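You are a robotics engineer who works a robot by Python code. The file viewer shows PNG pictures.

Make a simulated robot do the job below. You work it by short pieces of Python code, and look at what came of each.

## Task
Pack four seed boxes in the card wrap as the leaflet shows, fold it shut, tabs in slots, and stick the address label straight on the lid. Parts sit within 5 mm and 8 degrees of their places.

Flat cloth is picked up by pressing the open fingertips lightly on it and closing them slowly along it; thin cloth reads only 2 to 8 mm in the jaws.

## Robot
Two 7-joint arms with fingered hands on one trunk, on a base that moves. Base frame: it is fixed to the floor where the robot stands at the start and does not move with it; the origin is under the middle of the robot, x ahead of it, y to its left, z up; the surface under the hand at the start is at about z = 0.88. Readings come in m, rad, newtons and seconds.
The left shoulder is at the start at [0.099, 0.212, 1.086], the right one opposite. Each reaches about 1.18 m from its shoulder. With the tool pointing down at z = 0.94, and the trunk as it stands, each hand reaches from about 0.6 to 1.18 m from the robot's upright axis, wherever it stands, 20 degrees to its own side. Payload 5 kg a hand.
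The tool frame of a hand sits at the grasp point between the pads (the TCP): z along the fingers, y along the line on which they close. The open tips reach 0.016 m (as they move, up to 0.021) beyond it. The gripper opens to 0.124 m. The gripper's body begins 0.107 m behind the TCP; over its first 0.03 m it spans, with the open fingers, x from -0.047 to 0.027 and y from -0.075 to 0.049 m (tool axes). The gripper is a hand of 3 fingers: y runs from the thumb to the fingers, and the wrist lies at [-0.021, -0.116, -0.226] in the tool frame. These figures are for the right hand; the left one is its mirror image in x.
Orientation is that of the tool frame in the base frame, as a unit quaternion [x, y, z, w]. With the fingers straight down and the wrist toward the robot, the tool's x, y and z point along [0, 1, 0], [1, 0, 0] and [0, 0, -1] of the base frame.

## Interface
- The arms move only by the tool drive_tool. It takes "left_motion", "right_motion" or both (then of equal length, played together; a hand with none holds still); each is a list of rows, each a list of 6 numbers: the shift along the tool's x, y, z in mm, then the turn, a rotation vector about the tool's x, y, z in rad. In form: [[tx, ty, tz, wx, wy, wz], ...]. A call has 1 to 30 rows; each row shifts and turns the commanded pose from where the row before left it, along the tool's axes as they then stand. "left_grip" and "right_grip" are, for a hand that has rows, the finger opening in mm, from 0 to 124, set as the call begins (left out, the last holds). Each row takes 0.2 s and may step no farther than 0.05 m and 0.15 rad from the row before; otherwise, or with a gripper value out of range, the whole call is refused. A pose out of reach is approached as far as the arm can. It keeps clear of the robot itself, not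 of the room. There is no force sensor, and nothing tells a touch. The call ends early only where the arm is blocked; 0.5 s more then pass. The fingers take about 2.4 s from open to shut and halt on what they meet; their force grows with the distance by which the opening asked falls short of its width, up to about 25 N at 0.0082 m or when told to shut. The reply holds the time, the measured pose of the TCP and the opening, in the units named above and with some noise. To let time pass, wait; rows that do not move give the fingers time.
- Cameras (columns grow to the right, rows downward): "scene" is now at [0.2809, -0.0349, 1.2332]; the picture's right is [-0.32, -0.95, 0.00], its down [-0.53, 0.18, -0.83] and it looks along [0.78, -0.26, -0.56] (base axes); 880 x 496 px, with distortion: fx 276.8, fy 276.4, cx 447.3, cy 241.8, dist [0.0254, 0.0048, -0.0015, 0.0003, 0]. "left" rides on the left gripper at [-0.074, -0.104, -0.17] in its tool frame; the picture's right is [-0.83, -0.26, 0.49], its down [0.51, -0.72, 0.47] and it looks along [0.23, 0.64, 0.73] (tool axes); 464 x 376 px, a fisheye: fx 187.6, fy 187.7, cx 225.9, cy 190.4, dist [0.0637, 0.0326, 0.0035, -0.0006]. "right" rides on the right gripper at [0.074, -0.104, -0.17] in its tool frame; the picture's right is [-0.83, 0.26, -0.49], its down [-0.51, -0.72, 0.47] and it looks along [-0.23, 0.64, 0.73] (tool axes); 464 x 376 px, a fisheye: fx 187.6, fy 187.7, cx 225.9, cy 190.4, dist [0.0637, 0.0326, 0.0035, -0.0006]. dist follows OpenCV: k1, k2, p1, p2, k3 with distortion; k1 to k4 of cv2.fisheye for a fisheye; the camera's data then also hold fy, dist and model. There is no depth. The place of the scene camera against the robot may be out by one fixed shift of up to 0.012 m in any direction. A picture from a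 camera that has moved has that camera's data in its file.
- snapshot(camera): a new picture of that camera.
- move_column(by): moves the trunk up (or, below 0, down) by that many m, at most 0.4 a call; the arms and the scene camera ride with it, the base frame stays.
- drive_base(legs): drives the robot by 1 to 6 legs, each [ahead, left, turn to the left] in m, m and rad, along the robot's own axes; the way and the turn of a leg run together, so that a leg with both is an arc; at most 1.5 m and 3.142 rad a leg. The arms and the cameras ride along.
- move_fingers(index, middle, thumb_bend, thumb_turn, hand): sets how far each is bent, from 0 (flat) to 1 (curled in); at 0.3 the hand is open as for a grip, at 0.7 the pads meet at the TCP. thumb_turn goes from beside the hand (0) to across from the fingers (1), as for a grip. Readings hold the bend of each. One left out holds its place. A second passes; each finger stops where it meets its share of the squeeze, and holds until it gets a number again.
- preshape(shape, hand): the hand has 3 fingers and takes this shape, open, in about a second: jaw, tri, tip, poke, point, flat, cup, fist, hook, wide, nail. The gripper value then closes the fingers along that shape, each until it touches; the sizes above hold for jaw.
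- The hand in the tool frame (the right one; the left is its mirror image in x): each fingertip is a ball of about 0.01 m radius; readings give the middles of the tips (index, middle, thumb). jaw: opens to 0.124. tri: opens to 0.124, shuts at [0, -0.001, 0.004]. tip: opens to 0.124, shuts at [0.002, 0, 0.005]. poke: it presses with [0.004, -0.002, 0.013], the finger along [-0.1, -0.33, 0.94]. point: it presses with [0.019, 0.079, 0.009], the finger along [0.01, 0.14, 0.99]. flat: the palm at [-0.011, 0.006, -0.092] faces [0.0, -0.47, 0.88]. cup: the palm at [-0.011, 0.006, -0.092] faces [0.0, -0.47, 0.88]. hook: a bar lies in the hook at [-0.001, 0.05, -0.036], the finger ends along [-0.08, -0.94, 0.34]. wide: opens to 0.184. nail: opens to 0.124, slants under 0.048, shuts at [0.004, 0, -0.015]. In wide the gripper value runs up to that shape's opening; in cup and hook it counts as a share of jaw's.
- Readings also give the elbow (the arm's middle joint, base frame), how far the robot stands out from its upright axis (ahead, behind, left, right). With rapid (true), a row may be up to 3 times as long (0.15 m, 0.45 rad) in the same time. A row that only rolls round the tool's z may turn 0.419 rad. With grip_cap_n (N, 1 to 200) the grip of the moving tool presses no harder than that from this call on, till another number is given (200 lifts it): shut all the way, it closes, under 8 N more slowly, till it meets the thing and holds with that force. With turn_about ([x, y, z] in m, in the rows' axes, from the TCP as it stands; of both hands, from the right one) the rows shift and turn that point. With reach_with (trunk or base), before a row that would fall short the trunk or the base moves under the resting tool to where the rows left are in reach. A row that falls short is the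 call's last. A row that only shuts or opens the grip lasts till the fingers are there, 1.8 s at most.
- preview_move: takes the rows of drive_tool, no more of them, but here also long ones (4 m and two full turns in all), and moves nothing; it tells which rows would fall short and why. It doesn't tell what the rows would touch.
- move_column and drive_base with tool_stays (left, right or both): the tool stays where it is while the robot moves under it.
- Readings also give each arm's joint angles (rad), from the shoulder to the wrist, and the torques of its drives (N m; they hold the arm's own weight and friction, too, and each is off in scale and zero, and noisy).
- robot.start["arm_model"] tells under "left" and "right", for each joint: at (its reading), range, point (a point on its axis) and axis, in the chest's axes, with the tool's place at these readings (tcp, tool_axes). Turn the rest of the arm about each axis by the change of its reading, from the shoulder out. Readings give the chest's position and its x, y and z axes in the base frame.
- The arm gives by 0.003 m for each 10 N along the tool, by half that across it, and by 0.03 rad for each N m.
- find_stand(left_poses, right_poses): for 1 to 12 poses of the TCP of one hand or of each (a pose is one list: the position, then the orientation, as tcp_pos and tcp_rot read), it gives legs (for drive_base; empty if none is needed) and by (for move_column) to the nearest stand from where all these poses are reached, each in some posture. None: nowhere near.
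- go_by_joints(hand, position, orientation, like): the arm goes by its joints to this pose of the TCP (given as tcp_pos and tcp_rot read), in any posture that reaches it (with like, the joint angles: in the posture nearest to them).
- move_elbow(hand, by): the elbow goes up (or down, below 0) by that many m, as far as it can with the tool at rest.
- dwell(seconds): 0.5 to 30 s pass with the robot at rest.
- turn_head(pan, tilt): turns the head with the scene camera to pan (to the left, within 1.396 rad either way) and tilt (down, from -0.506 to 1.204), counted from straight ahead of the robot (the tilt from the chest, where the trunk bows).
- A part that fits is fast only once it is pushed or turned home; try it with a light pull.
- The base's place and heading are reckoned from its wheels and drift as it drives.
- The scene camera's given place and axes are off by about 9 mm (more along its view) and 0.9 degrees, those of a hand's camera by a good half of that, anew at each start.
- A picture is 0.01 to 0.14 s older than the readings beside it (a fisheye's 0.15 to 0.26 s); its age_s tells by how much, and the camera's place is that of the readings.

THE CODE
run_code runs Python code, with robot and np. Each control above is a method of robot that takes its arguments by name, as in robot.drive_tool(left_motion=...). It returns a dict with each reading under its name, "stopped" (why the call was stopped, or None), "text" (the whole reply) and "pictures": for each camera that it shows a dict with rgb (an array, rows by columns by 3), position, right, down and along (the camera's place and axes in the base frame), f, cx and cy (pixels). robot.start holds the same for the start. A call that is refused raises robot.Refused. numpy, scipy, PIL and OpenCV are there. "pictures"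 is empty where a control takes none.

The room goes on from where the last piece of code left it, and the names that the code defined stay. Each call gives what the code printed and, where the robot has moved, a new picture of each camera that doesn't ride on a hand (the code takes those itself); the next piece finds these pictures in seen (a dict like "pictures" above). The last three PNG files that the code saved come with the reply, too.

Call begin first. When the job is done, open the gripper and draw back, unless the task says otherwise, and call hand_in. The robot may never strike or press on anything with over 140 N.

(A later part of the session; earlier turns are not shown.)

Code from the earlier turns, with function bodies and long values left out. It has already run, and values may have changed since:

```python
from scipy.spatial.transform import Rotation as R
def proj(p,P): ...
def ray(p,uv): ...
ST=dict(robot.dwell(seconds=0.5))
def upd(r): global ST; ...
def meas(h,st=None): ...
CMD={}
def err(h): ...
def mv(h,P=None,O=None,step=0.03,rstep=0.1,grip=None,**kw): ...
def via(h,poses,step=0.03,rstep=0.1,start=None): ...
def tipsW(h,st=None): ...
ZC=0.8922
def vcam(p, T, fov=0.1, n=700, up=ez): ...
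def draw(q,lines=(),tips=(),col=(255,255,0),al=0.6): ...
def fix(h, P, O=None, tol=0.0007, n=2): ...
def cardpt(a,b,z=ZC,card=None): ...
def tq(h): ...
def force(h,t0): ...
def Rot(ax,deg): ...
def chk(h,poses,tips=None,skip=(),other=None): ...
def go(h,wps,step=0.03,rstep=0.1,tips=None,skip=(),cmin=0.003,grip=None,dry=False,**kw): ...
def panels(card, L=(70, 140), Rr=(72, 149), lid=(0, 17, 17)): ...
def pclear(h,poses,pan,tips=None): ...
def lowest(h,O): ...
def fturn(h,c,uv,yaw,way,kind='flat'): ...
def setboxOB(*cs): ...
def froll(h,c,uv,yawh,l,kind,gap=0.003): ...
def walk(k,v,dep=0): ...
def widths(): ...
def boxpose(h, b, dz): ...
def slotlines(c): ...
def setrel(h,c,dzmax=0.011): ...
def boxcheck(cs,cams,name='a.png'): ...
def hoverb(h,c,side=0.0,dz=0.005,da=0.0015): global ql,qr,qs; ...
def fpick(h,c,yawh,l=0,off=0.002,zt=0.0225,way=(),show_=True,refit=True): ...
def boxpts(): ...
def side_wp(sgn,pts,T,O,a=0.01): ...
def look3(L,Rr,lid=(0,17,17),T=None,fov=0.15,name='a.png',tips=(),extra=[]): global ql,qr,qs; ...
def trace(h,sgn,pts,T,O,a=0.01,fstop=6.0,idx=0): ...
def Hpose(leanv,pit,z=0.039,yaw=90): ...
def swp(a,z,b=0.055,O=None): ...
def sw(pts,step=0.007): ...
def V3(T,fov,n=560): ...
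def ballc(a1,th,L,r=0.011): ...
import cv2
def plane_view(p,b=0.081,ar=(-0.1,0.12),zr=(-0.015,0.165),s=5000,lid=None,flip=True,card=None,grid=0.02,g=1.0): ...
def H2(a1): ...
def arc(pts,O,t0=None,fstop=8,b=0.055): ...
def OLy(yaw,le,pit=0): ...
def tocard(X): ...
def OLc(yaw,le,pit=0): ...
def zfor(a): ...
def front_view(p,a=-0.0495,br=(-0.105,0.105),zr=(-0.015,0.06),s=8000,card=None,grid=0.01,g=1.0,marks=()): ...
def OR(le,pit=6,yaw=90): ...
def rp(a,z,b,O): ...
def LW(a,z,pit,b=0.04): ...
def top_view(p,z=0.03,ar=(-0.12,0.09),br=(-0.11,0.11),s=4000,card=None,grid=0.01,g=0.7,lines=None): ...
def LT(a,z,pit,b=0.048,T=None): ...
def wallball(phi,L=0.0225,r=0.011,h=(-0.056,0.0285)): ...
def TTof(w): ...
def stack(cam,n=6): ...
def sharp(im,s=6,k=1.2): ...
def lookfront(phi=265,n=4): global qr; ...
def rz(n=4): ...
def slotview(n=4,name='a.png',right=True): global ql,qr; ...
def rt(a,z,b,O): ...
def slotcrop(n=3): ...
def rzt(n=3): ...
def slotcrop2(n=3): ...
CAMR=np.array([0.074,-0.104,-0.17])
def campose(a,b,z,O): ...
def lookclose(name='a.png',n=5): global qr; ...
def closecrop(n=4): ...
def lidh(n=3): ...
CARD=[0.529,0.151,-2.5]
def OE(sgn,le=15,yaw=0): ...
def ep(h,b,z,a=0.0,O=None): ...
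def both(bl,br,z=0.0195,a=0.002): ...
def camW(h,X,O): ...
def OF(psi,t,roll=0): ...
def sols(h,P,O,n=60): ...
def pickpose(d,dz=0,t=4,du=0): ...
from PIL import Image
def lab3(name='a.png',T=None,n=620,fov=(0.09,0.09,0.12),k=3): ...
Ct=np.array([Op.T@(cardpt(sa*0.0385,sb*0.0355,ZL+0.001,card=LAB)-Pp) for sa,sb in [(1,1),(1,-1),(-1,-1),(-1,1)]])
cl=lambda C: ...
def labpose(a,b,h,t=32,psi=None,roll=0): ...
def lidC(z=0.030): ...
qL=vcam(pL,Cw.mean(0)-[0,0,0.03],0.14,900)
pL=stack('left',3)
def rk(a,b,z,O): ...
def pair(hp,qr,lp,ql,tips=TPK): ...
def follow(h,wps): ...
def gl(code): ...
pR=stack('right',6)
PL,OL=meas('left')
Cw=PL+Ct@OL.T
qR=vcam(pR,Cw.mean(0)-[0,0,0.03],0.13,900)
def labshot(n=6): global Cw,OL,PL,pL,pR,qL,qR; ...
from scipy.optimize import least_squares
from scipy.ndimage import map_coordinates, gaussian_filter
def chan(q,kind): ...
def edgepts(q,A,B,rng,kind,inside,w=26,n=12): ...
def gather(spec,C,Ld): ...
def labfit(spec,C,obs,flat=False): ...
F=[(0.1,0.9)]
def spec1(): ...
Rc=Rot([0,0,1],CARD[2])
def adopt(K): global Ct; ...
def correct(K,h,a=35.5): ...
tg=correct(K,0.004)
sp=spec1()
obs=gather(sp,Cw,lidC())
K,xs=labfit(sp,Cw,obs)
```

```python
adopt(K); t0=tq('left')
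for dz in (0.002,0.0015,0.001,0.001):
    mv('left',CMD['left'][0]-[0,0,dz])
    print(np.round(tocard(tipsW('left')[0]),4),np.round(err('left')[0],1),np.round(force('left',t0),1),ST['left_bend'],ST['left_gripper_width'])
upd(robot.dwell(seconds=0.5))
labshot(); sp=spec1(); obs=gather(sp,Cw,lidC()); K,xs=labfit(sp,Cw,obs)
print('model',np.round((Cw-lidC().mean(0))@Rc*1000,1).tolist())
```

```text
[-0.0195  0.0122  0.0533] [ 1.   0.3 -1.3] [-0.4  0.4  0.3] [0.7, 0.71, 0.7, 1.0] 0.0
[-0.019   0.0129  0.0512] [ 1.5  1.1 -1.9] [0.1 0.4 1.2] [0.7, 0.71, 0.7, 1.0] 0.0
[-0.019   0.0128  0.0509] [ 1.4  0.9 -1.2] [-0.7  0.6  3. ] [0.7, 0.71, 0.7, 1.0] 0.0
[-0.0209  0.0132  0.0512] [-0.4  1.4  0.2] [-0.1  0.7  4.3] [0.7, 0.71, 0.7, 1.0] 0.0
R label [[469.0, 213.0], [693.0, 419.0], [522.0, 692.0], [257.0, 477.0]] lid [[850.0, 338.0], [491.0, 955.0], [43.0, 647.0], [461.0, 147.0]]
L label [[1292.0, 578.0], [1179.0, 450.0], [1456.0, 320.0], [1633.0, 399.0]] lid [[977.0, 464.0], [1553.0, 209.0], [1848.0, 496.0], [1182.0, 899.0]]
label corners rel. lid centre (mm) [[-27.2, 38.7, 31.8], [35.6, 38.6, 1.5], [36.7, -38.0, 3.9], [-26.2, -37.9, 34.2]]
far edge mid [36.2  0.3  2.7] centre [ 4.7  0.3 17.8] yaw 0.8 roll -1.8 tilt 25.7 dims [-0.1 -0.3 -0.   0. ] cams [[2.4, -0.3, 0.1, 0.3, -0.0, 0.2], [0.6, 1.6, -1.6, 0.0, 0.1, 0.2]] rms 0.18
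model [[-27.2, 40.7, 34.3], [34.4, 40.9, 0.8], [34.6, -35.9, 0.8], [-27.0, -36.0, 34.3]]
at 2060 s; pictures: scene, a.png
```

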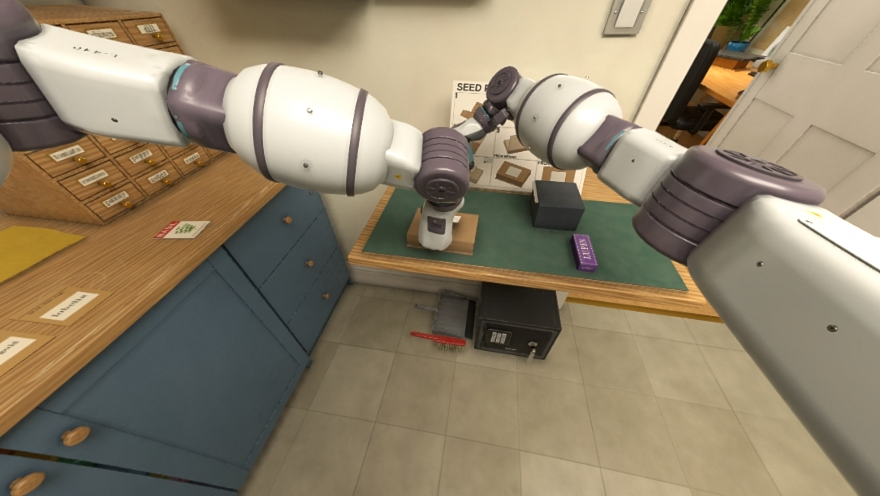

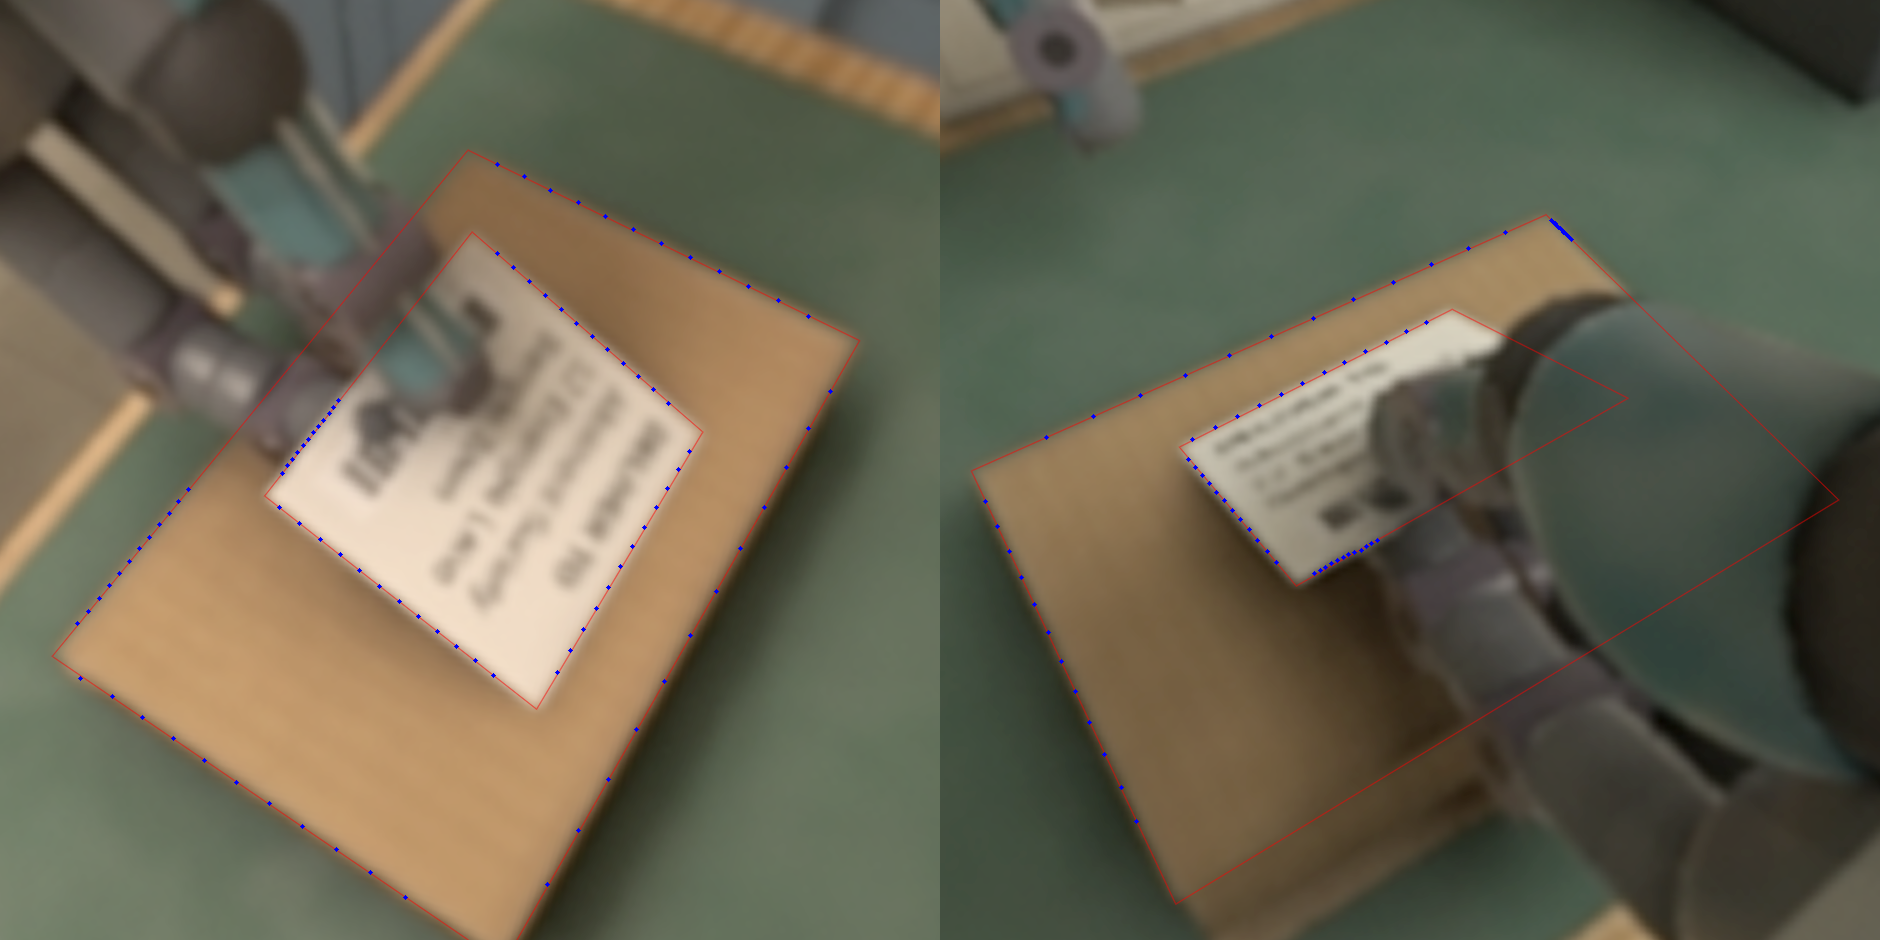

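```python
adopt(K)
OS=OR(0,50,90)
ws=[rk(0.11,0.01,0.08,OR(-8,25,88)),rk(0.115,0.0,0.06,OS)]
poses=via('right',ws); pclear('right',poses,panels(CARD,(88,180),(88,180),(90,180,270)))
go('right',ws,0.02,0.06,skip=('label',))
upd(robot.dwell(seconds=0.5)); print(err('right'),tocard(meas('right')[0]+meas('right')[1]@CAMR))
def sideshot(n=6,fov=0.075):
    global pR,pL,qR,qL
    pR=stack('right',n); pL=stack('left',n)
    qR=vcam(pR,cardpt(0,-0.02,ZC+0.04),fov,940); qL=vcam(pL,cardpt(0.04,0,ZC+0.05),0.13,940)
    gm=lambda q:dict(q,rgb=(255*(q['rgb']/255.)**0.7).astype(np.uint8))
    Image.fromarray(np.hstack([draw(gm(qR),cl(lidC()),col=(255,0,0),al=0.3,tips=('left','right')),draw(gm(qL),cl(lidC()),col=(255,0,0),al=0.3,tips=('right',))])).save('a.png')
sideshot()
```

```text
panels {}
right REFUSED ik 0.0000 marg 0.50 {'disp': -0.008, 'arm_table': 0.031, 'arm_disp': -0.026, 'arm_label': -0.016, 'arm_lupin': 0.006} [ 1.52  0.3  -0.9   0.93  2.36 -1.09 -1.49]
Traceback (most recent call last):
  File "code301", line 5, in <module>
    go('right',ws,0.02,0.06,skip=('label',))
    ~~^^^^^^^^^^^^^^^^^^^^^^^^^^^^^^^^^^^^^^
  File "code127", line 18, in go
    if not ok: raise RuntimeError('gate')
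               ^^^^^^^^^^^^^^^^^^^^^^^^^^
RuntimeError: gate
at 2060 s; pictures: none, as the robot has not moved
```

```python
for le,pit,yaw in [(0,30,80),(0,40,70),(0,40,80),(0,45,65),(-15,30,70),(-15,35,60),(-15,40,70),(-25,30,60),(-25,35,70)]:
    O=OR(le,pit,yaw)
    w=[rk(0.08,0.01,0.09,OR(-8,20,80)),rk(0.06,0,0.075,O),rk(0.032,0,0.044,O)]
    em,mm,res,q=chk('right',via('right',w),None,('label',))
    print(le,pit,yaw,'%.4f %.2f'%(em,mm),{k:round(float(v),3) for k,v in res.items() if v<0.04},q.round(2),tocard(w[-1][0]+O@CAMR))
```

```text
0 30 80 0.0000 0.63 {'table': 0.036, 'other': 0.024} [ 1.61  0.55 -1.22  1.49  1.97 -0.68 -0.87] [-0.0673 -0.1632  0.1418]
0 40 70 0.0000 0.63 {'table': 0.036, 'other': 0.024} [ 1.5   0.61 -1.19  1.61  1.92 -0.4  -0.81] [-0.0991 -0.1569  0.1094]
0 40 80 0.0000 0.63 {'table': 0.036, 'disp': 0.036, 'arm_disp': 0.033, 'arm_lupin': 0.03, 'other': 0.024} [ 1.46  0.54 -1.07  1.48  2.11 -0.66 -1.09] [-0.0698 -0.1773  0.1094]
0 45 65 0.0000 0.63 {'table': 0.036, 'arm_lupin': 0.036, 'other': 0.024} [ 1.45  0.63 -1.18  1.66  1.87 -0.25 -0.78] [-0.1143 -0.1494  0.0924]
-15 30 70 0.0000 0.63 {'table': 0.036, 'other': 0.029} [ 1.69  0.56 -1.33  1.49  1.91 -0.63 -0.47] [-0.0646 -0.1435  0.1712]
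-15 35 60 0.0001 0.63 {'table': 0.036, 'other': 0.029} [ 1.76  0.63 -1.49  1.63  1.59 -0.37 -0.03] [-0.0947 -0.1262  0.1628]
-15 40 70 0.0000 0.63 {'table': 0.036, 'other': 0.028} [ 1.56  0.59 -1.22  1.53  1.99 -0.52 -0.62] [-0.0777 -0.1569  0.1411]
-25 30 60 0.0000 0.63 {'table': 0.036, 'other': 0.029} [ 1.79  0.57 -1.46  1.51  1.79 -0.6  -0.07] [-0.0618 -0.1194  0.1957]
-25 35 70 0.0000 0.63 {'table': 0.036, 'other': 0.029} [ 1.65  0.55 -1.28  1.43  2.03 -0.67 -0.47] [-0.0502 -0.1508  0.1727]
at 2060 s; pictures: none, as the robot has not moved
```

```python
OS=OR(0,38,75)
ws=[rk(0.085,0.01,0.09,OR(-8,20,80)),rk(0.07,0.0,0.075,OS)]
poses=via('right',ws); pclear('right',poses,panels(CARD,(88,180),(88,180),(90,180,270)))
go('right',ws,0.02,0.06,skip=('label',))
upd(robot.dwell(seconds=0.5)); print(err('right'),tocard(meas('right')[0]+meas('right')[1]@CAMR))
def sideshot(n=6,fov=0.075):
    global pR,pL,qR,qL
    pR=stack('right',n); pL=stack('left',n)
    qR=vcam(pR,cardpt(0,-0.02,ZC+0.04),fov,940); qL=vcam(pL,cardpt(0.04,0,ZC+0.06),0.13,940)
    gm=lambda q:dict(q,rgb=(255*(q['rgb']/255.)**0.7).astype(np.uint8))
    Image.fromarray(np.hstack([draw(gm(qR),cl(lidC()),col=(255,0,0),al=0.3,tips=('left','right')),draw(gm(qL),cl(lidC()),col=(255,0,0),al=0.3,tips=('right',))])).save('a.png')
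sideshot()
```

```text
panels {}
right OK ik 0.0000 marg 0.61 {} [ 1.56  0.54 -1.12  1.44  2.03 -0.61 -0.94]
(array([-0.4, -0.3,  4.5]), array([-0.36, -0.04,  0.05])) [-0.0466 -0.1654  0.1525]
at 2064 s; pictures: scene, a.png
```

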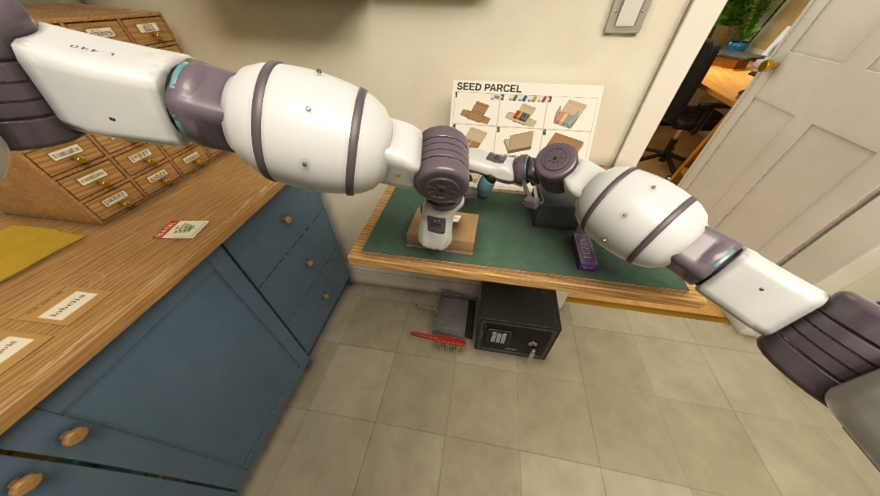

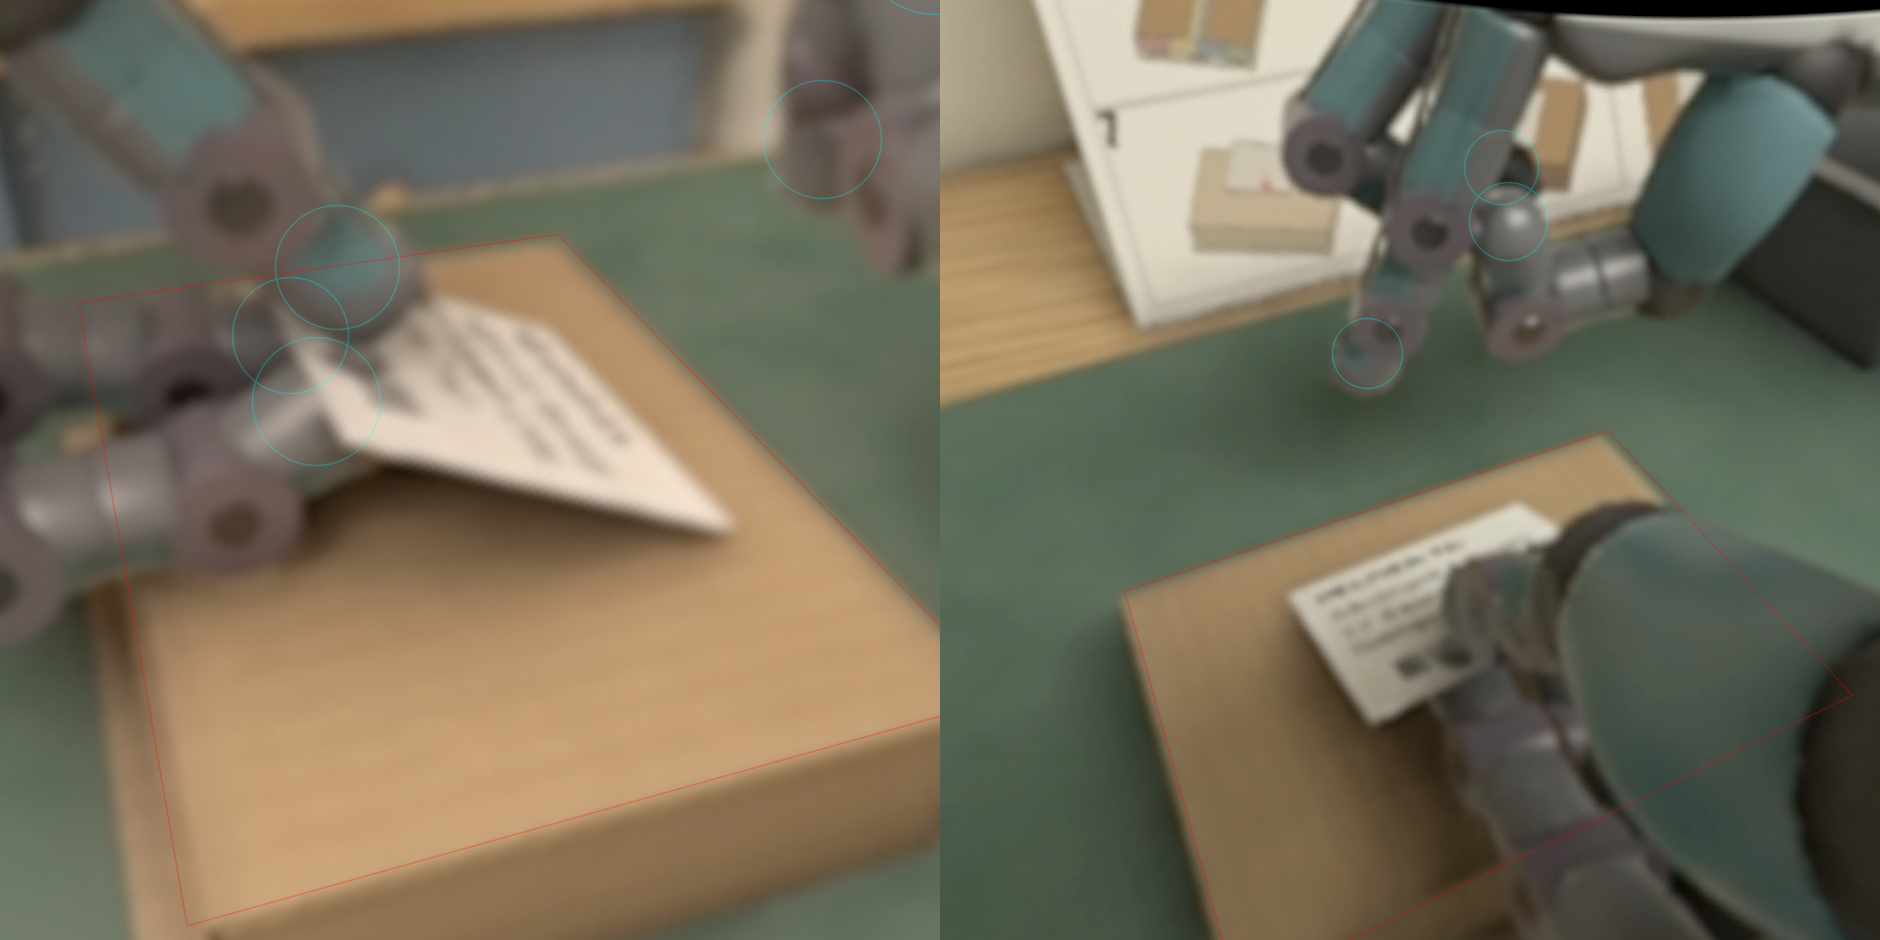

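```python
# right thumb knuckle in the right tool frame, from the left picture
Pr,Or_=meas('right')
for nm,uv in (('index tip',(1367-940,355)),('thumb IP',(1530-940,325)),('thumb MCP',(1672-940,290)),('DIP',(1430-940,232))):
    v=ray(qL,np.array(uv,float))[0]; o=Or_.T@(qL['position']-Pr); v=Or_.T@v; s_=(0.007-o[0])/v[0]; print(nm,np.round(o+s_*v,4))
P,O=CMD['left']; pin=P+O@np.array([0.003,0,0.005]); Q=Rot(Rc[:,1],5)
print(np.round(Q@O[:,2],3),np.round(O[:,2],3))
tg=(pin+Q@(P-pin)+[0,0,0.002],Q@O)
mv('left',P+[0,0,0.0015]); mv('left',*tg,step=0.002,rstep=0.02)
upd(robot.dwell(seconds=0.5))
print(np.round(tocard(tipsW('left')[0]),4),np.round(err('left')[0],1),np.round(force('left',t0),1),ST['left_bend'],ST['left_gripper_width'])
sideshot()
```

```text
index tip [0.007  0.0025 0.0028]
thumb IP [ 0.007  -0.0315 -0.0293]
thumb MCP [ 0.007  -0.0593 -0.0598]
DIP [ 0.007   0.0111 -0.0367]
[ 0.809 -0.006 -0.587] [ 0.857 -0.008 -0.514]
[-0.0209  0.0127  0.0537] [0.  1.  0.2] [-0.1  0.3  0.4] [0.7, 0.71, 0.7, 1.0] 0.0
at 2066 s; pictures: scene, a.png
```

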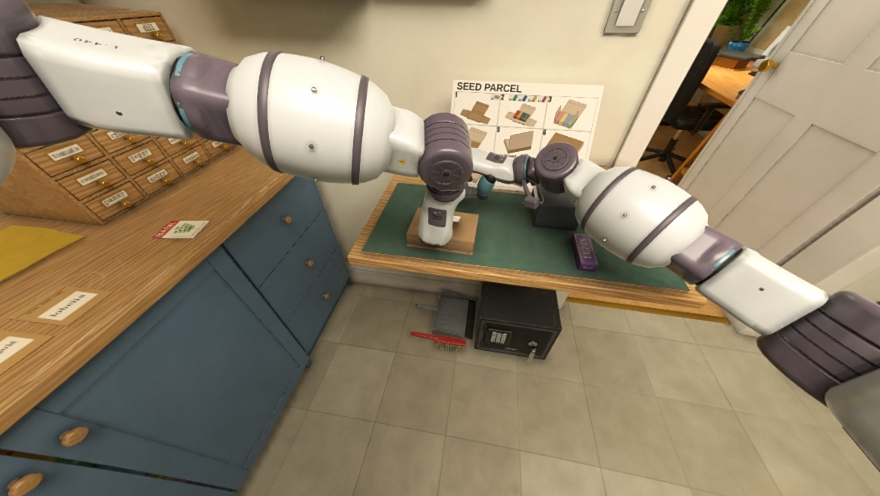

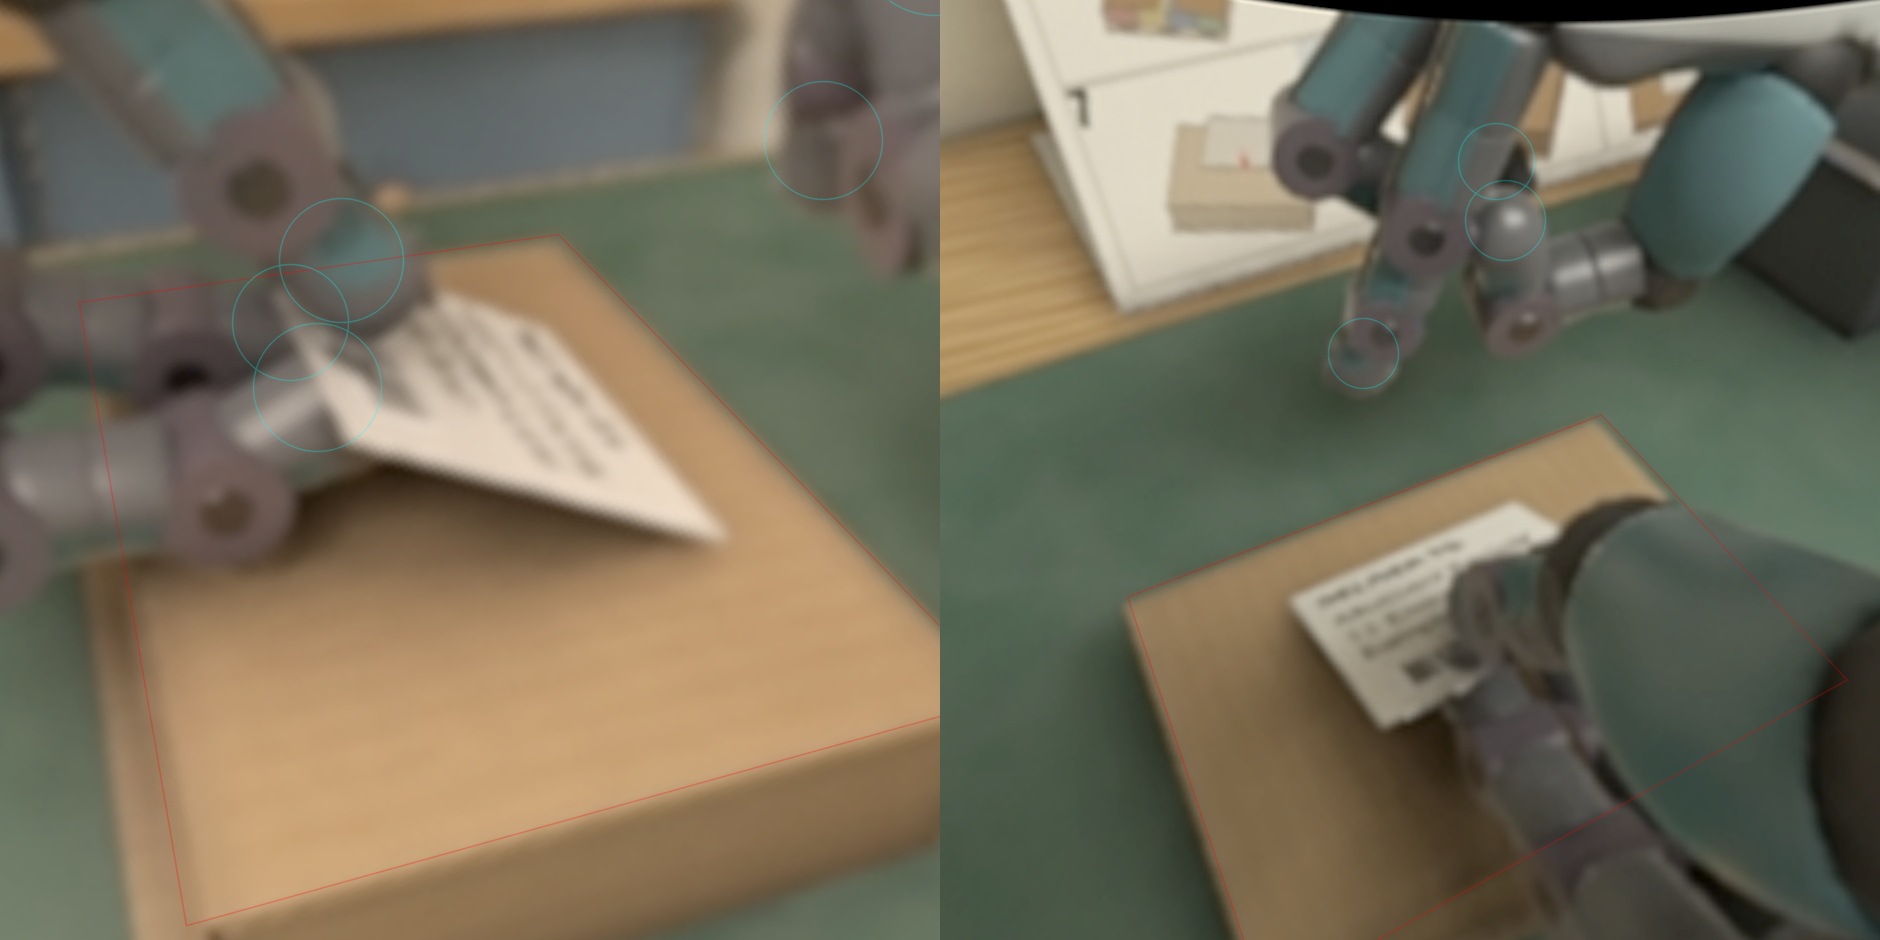

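```python
Kprev=K.copy()
def shot2(n=6):
    global pR,pL,qR,qL,PL,OL
    pR=stack('right',n); pL=stack('left',n); PL,OL=meas('left'); c_=cardpt(0,0,ZC+0.035)
    qR=vcam(pR,c_,0.115,940); qL=vcam(pL,c_,0.105,940)
def tf(X,y):
    l0=lidC().mean(0); return l0+y[:3]+(X-l0)@R.from_rotvec(y[3:]).as_matrix().T
def refit(K0,specs,y0=None,flat=False,w=26):
    # two passes: the second seeks edges round the first fit
    C=lidC().mean(0)+K0@Rc.T; ys=np.zeros((len(specs),6)) if y0 is None else np.array(y0)
    import io,contextlib
    for it in range(2):
        obs=[]
        for ci,(q,sl,sd) in enumerate(specs):
            for kind,S,X in (('lab',sl,tf(C,ys[ci])),('lid',sd,tf(lidC(),ys[ci]))):
                for e_,rng in S.items():
                    k2=kind
                    if isinstance(rng,tuple): k2,rng=rng
                    pts=edgepts(q,X[e_],X[(e_+1)%4],rng,k2,X.mean(0),w=w if it==0 else 16)
                    if len(pts): obs.append((ci,kind,e_,pts))
        with contextlib.redirect_stdout(io.StringIO()) if it==0 else contextlib.nullcontext():
            K,x=labfit(specs,C,obs,flat)
        C=lidC().mean(0)+K@Rc.T; ys=x[10:].reshape(-1,6)
    return K,ys
def spec2(): return [(qR,{0:[(0.65,0.92)],1:F,2:F,3:[(0.05,0.3)]},{0:F,1:('lab',F),3:[(0.75,0.95)]}),(qL,{0:F,1:[(0.05,0.9)],3:[(0.82,0.95)]},{0:F,1:[(0.02,0.1)],3:[(0.15,0.9)]})]
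shot2()
K,ys=refit(Kprev,spec2(),y0=[[0.003,0,-0.002,0,0,0],[0.0006,0.0016,-0.0016,0,0,0]],w=32)
```

```text
label corners rel. lid centre (mm) [[-26.2, 37.9, 33.3], [35.9, 39.3, 0.9], [37.3, -37.8, 0.3], [-24.8, -39.2, 32.7]]
far edge mid [36.6  0.7  0.6] centre [ 5.5  0.  16.8] yaw 1.0 roll 0.4 tilt 27.6 dims [ 0.2  0.1 -0.  -0.3] cams [[0.1, -0.7, -0.8, -0.0, 0.3, 0.1], [-0.4, 1.8, -1.4, 0.0, -0.1, 0.3]] rms 0.16
at 2066 s; pictures: a.png
```

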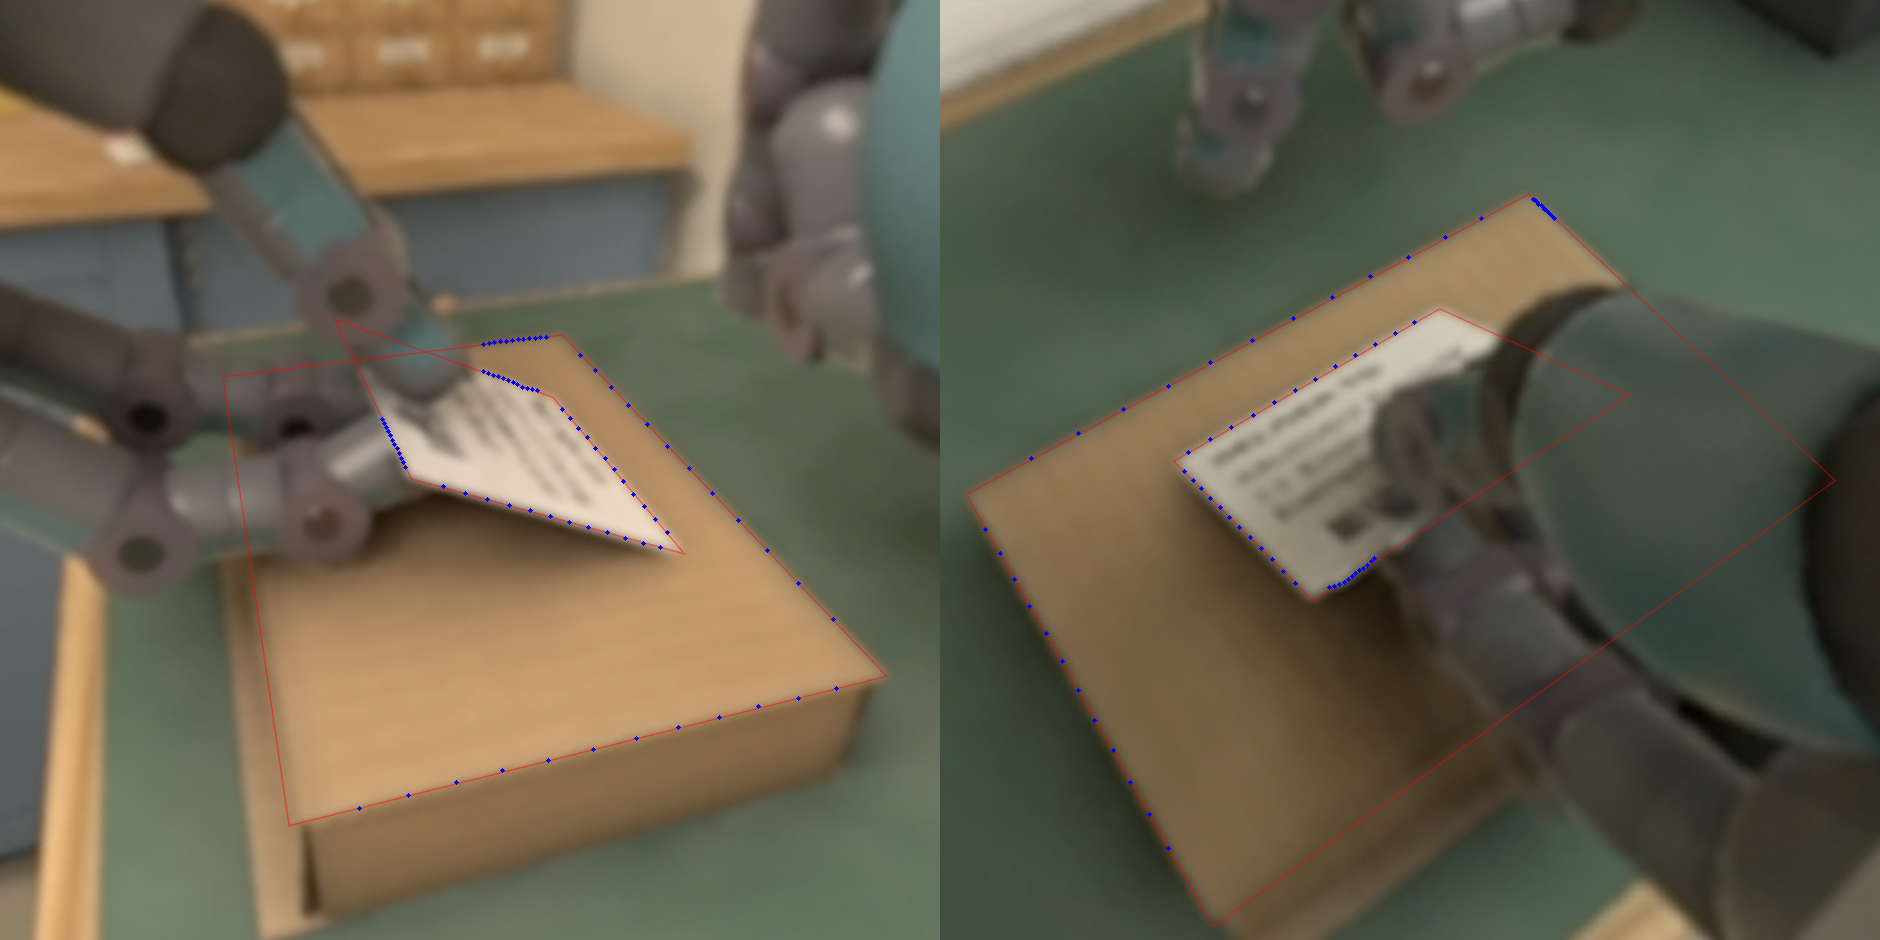

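```python
r=upd(robot.move_fingers(thumb_bend=0.6,hand='left'))
print(r['stopped'],ST['left_bend'],ST['left_fingertips'],np.round(err('left')[0],1))
upd(robot.dwell(seconds=0.5))
shot2(); K1,ys=refit(K,spec2(),y0=ys)
```

```text
None [0.7, 0.71, 0.6, 1.0] [[-0.0084, 0.0081, 0.0049], [0.0143, 0.0071, 0.0038], [0.0015, -0.0255, 0.0027]] [ 0.1  0.9 -0.1]
label corners rel. lid centre (mm) [[-23.2, 40.1, 34.5], [37.9, 40.9, 0.2], [38.2, -36.4, -0.9], [-22.9, -37.2, 33.4]]
far edge mid [38.   2.2 -0.3] centre [ 7.5  1.9 16.8] yaw 0.2 roll 0.8 tilt 29.3 dims [ 0.1  0.  -0.2  0.9] cams [[0.3, -0.2, -1.1, -0.4, 0.1, -0.0], [-2.5, 1.0, 1.8, -0.4, 0.1, 0.2]] rms 0.50
at 2068 s; pictures: scene, a.png
```

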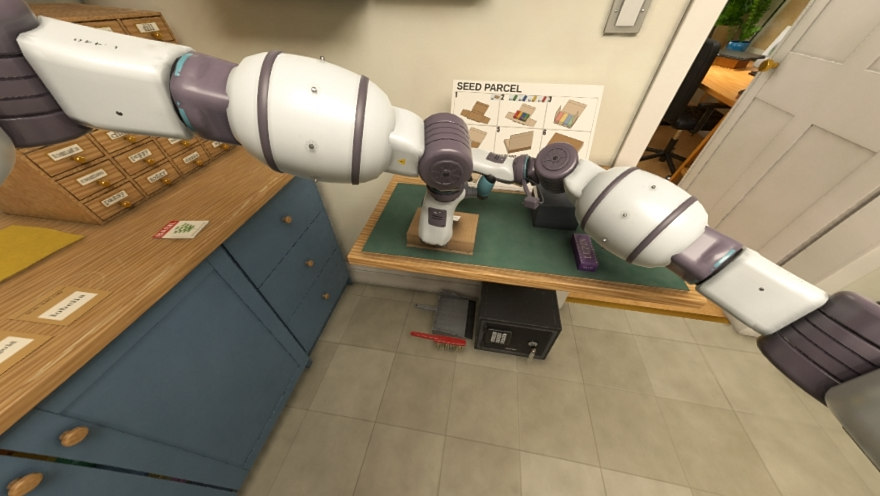

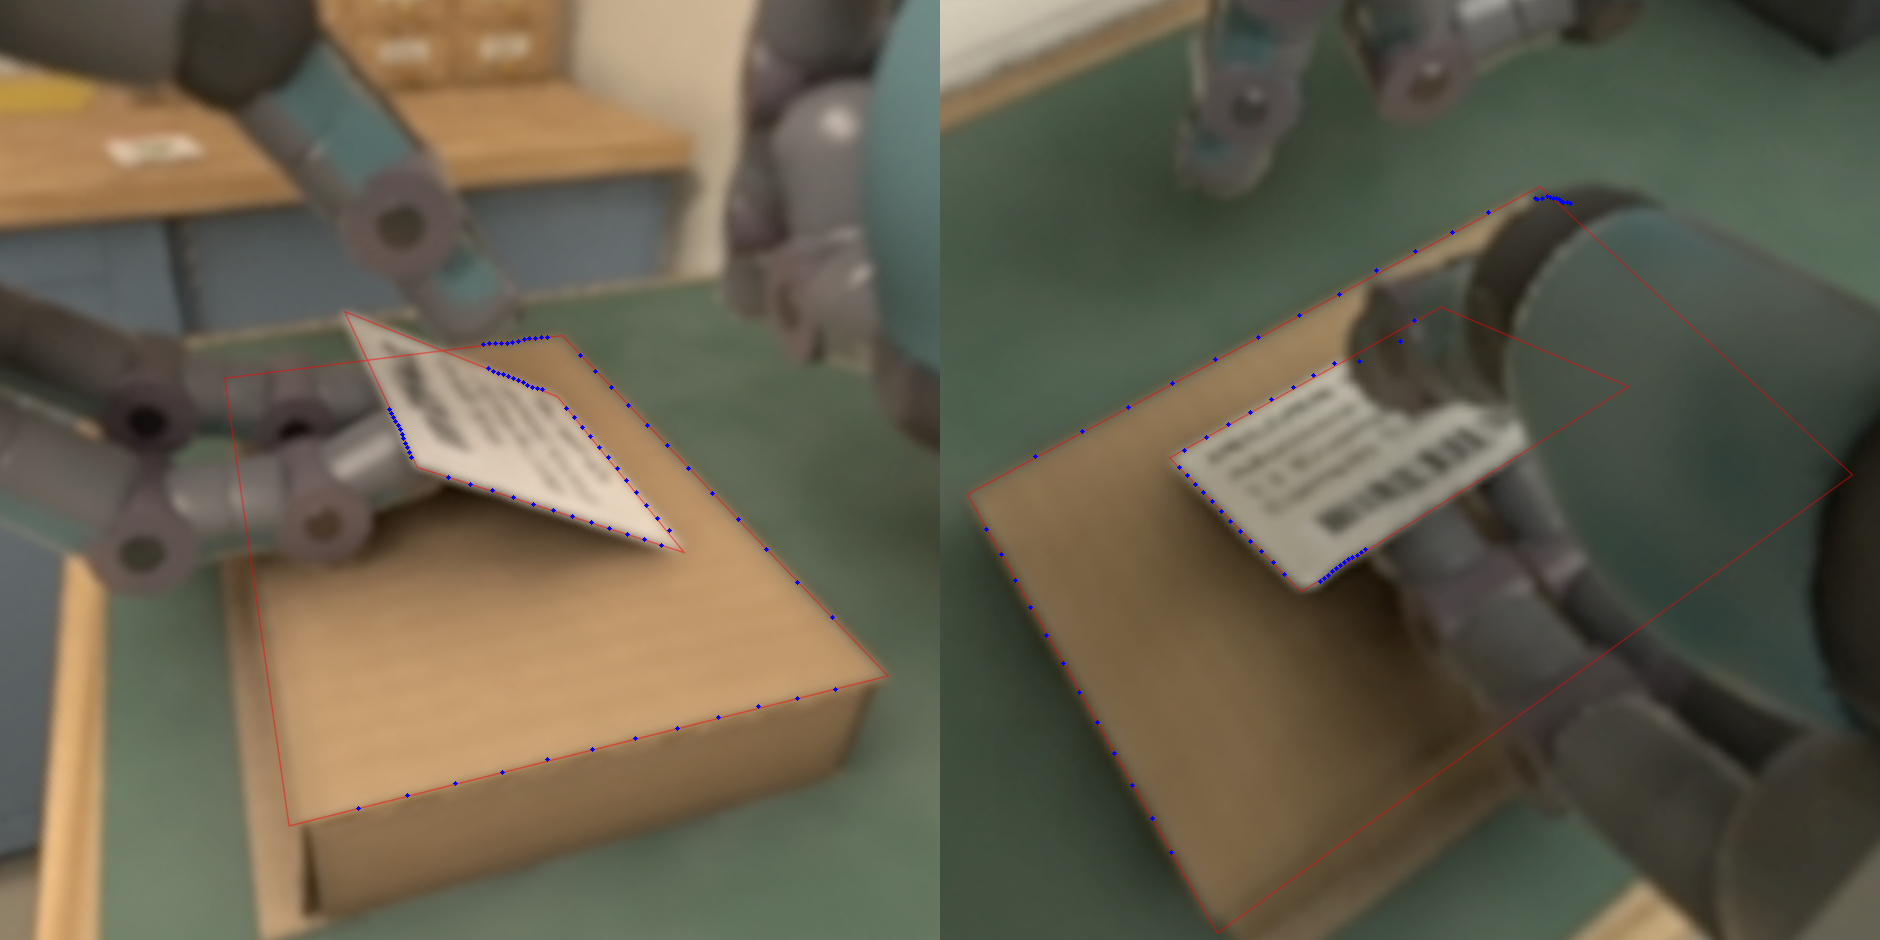

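```python
def spec3(): return [(qR,{0:[(0.45,0.92)],1:F,2:F,3:[(0.05,0.5)]},{0:F,1:('lab',F),3:[(0.75,0.95)]}),(qL,{0:F,1:[(0.05,0.45)],3:[(0.4,0.95)]},{0:[(0.05,0.6)],3:[(0.15,0.9)]})]
ys[1]=[-0.0004,0.0018,-0.0014,0,0,0.005]
K1,ys=refit(K,spec3(),y0=ys)
es=Rc@np.array([-np.cos(np.radians(29)),0,np.sin(np.radians(29))])
tp0=tipsW('left')[0].copy()
for k in range(2): mv('left',CMD['left'][0]+0.00125*es)
upd(robot.dwell(seconds=0.5)); print(np.round((tipsW('left')[0]-tp0)@Rc*1000,1))
shot2(); K2,ys=refit(K1,spec3(),y0=ys)
```

```text
label corners rel. lid centre (mm) [[-24.0, 39.2, 35.1], [37.2, 40.1, 0.8], [38.0, -37.4, 0.1], [-23.2, -38.3, 34.4]]
far edge mid [37.6  1.4  0.5] centre [ 7.   0.9 17.6] yaw 0.6 roll 0.5 tilt 29.3 dims [ 0.2  0.1 -0.1 -0. ] cams [[0.2, -0.6, -1.0, -0.1, 0.1, 0.0], [-0.9, 1.6, -0.6, -0.1, -0.0, 0.2]] rms 0.16
[-1.2 -0.3  1.2]
label corners rel. lid centre (mm) [[-24.1, 38.6, 34.9], [37.3, 40.0, 0.9], [38.9, -37.9, 0.4], [-22.6, -39.3, 34.4]]
far edge mid [38.1  1.1  0.7] centre [ 7.4  0.4 17.7] yaw 1.1 roll 0.4 tilt 28.9 dims [ 0.2  0.   0.1 -0. ] cams [[0.1, -0.5, -1.0, -0.1, 0.1, 0.0], [0.5, 1.1, 0.5, -0.1, -0.1, 0.1]] rms 0.16
at 2069 s; pictures: scene, a.png
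```

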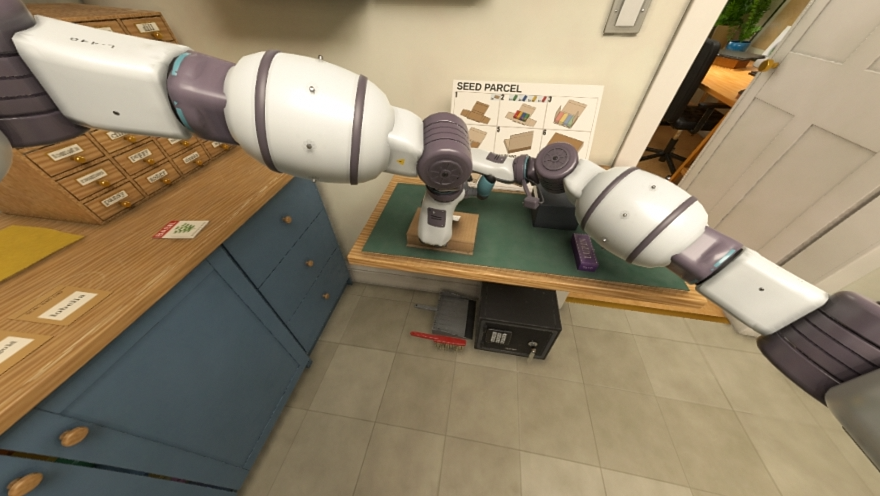

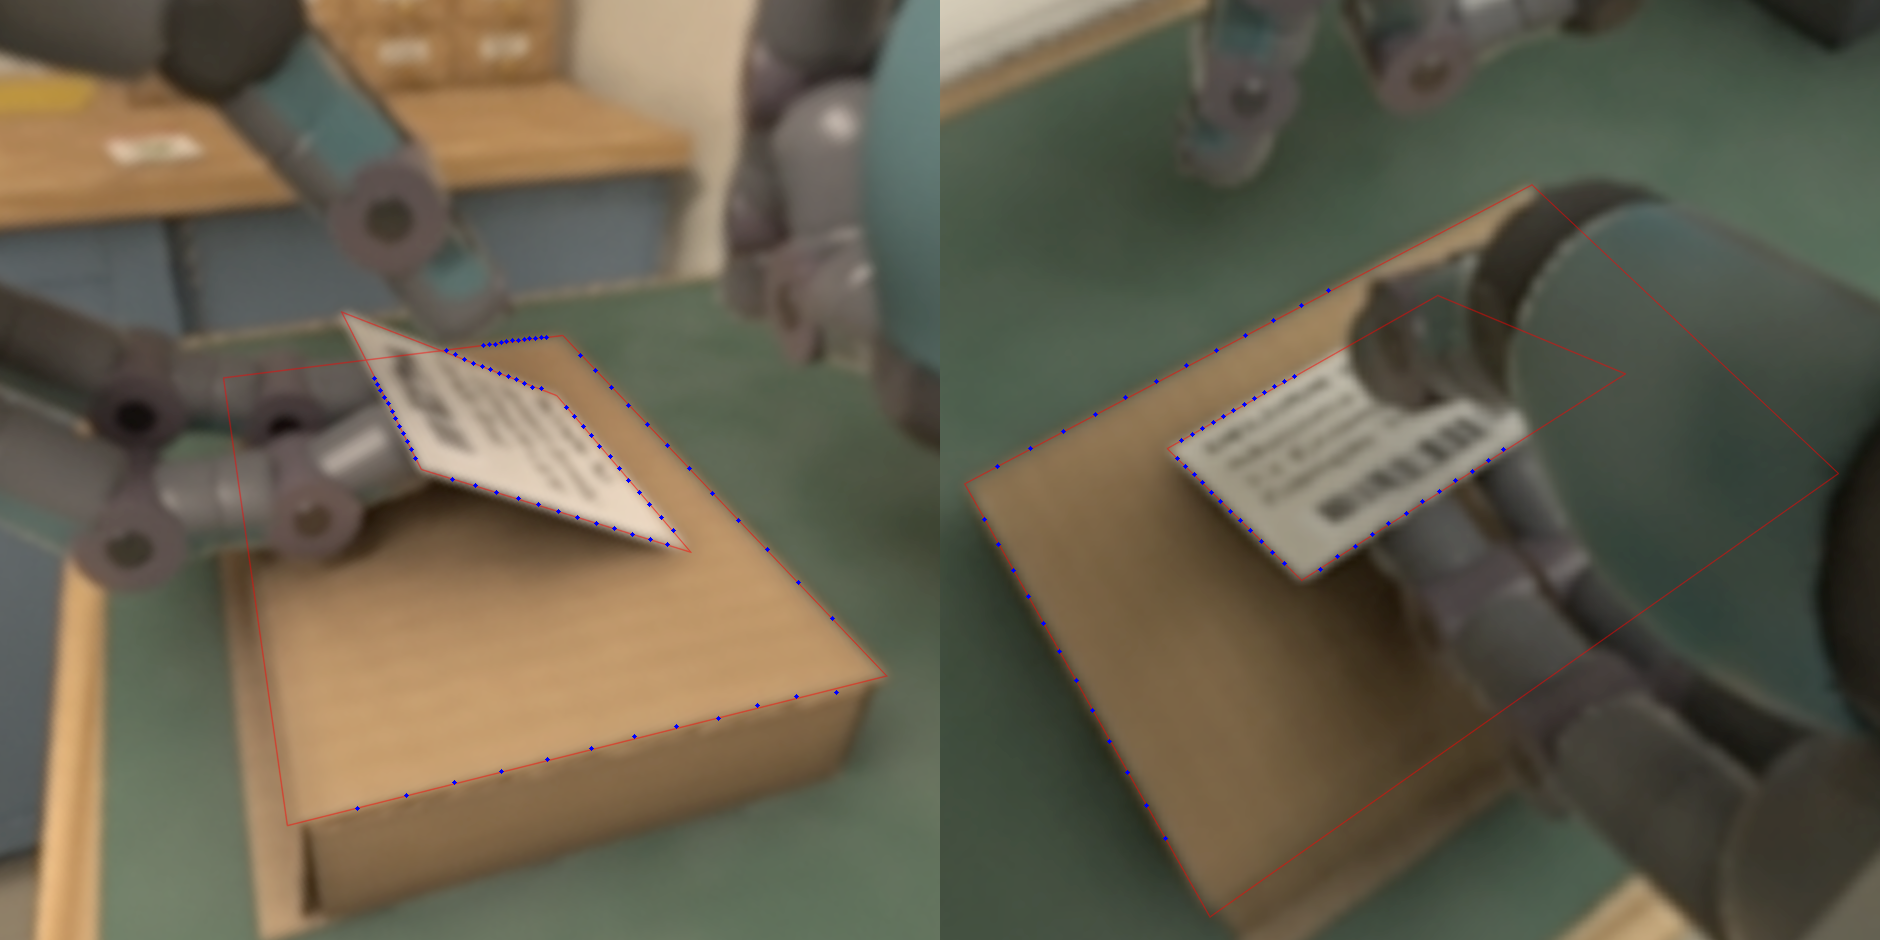

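```python
tp0=tipsW('left')[0].copy(); qRold=qR
for k in range(2): mv('left',CMD['left'][0]-0.002*es)
print(np.round((tipsW('left')[0]-tp0)@Rc*1000,1),np.round(tocard(tipsW('left')[0]),4))
upd(robot.dwell(seconds=0.5))
shot2(4); K3,ys=refit(K2,spec3(),y0=ys)
```

```text
[ 1.3  0.3 -2.4] [-0.0207  0.0127  0.0523]
label corners rel. lid centre (mm) [[-24.5, 37.7, 34.6], [37.5, 40.0, 1.1], [40.1, -38.2, 0.6], [-21.9, -40.5, 34.0]]
far edge mid [38.8  0.9  0.9] centre [ 7.8 -0.2 17.6] yaw 1.9 roll 0.4 tilt 28.3 dims [ 0.1  0.1  0.  -0. ] cams [[0.2, -0.6, -1.2, -0.2, 0.1, 0.0], [-0.0, 1.1, 0.0, -0.1, -0.0, 0.2]] rms 0.22
at 2071 s; pictures: scene, a.png
```

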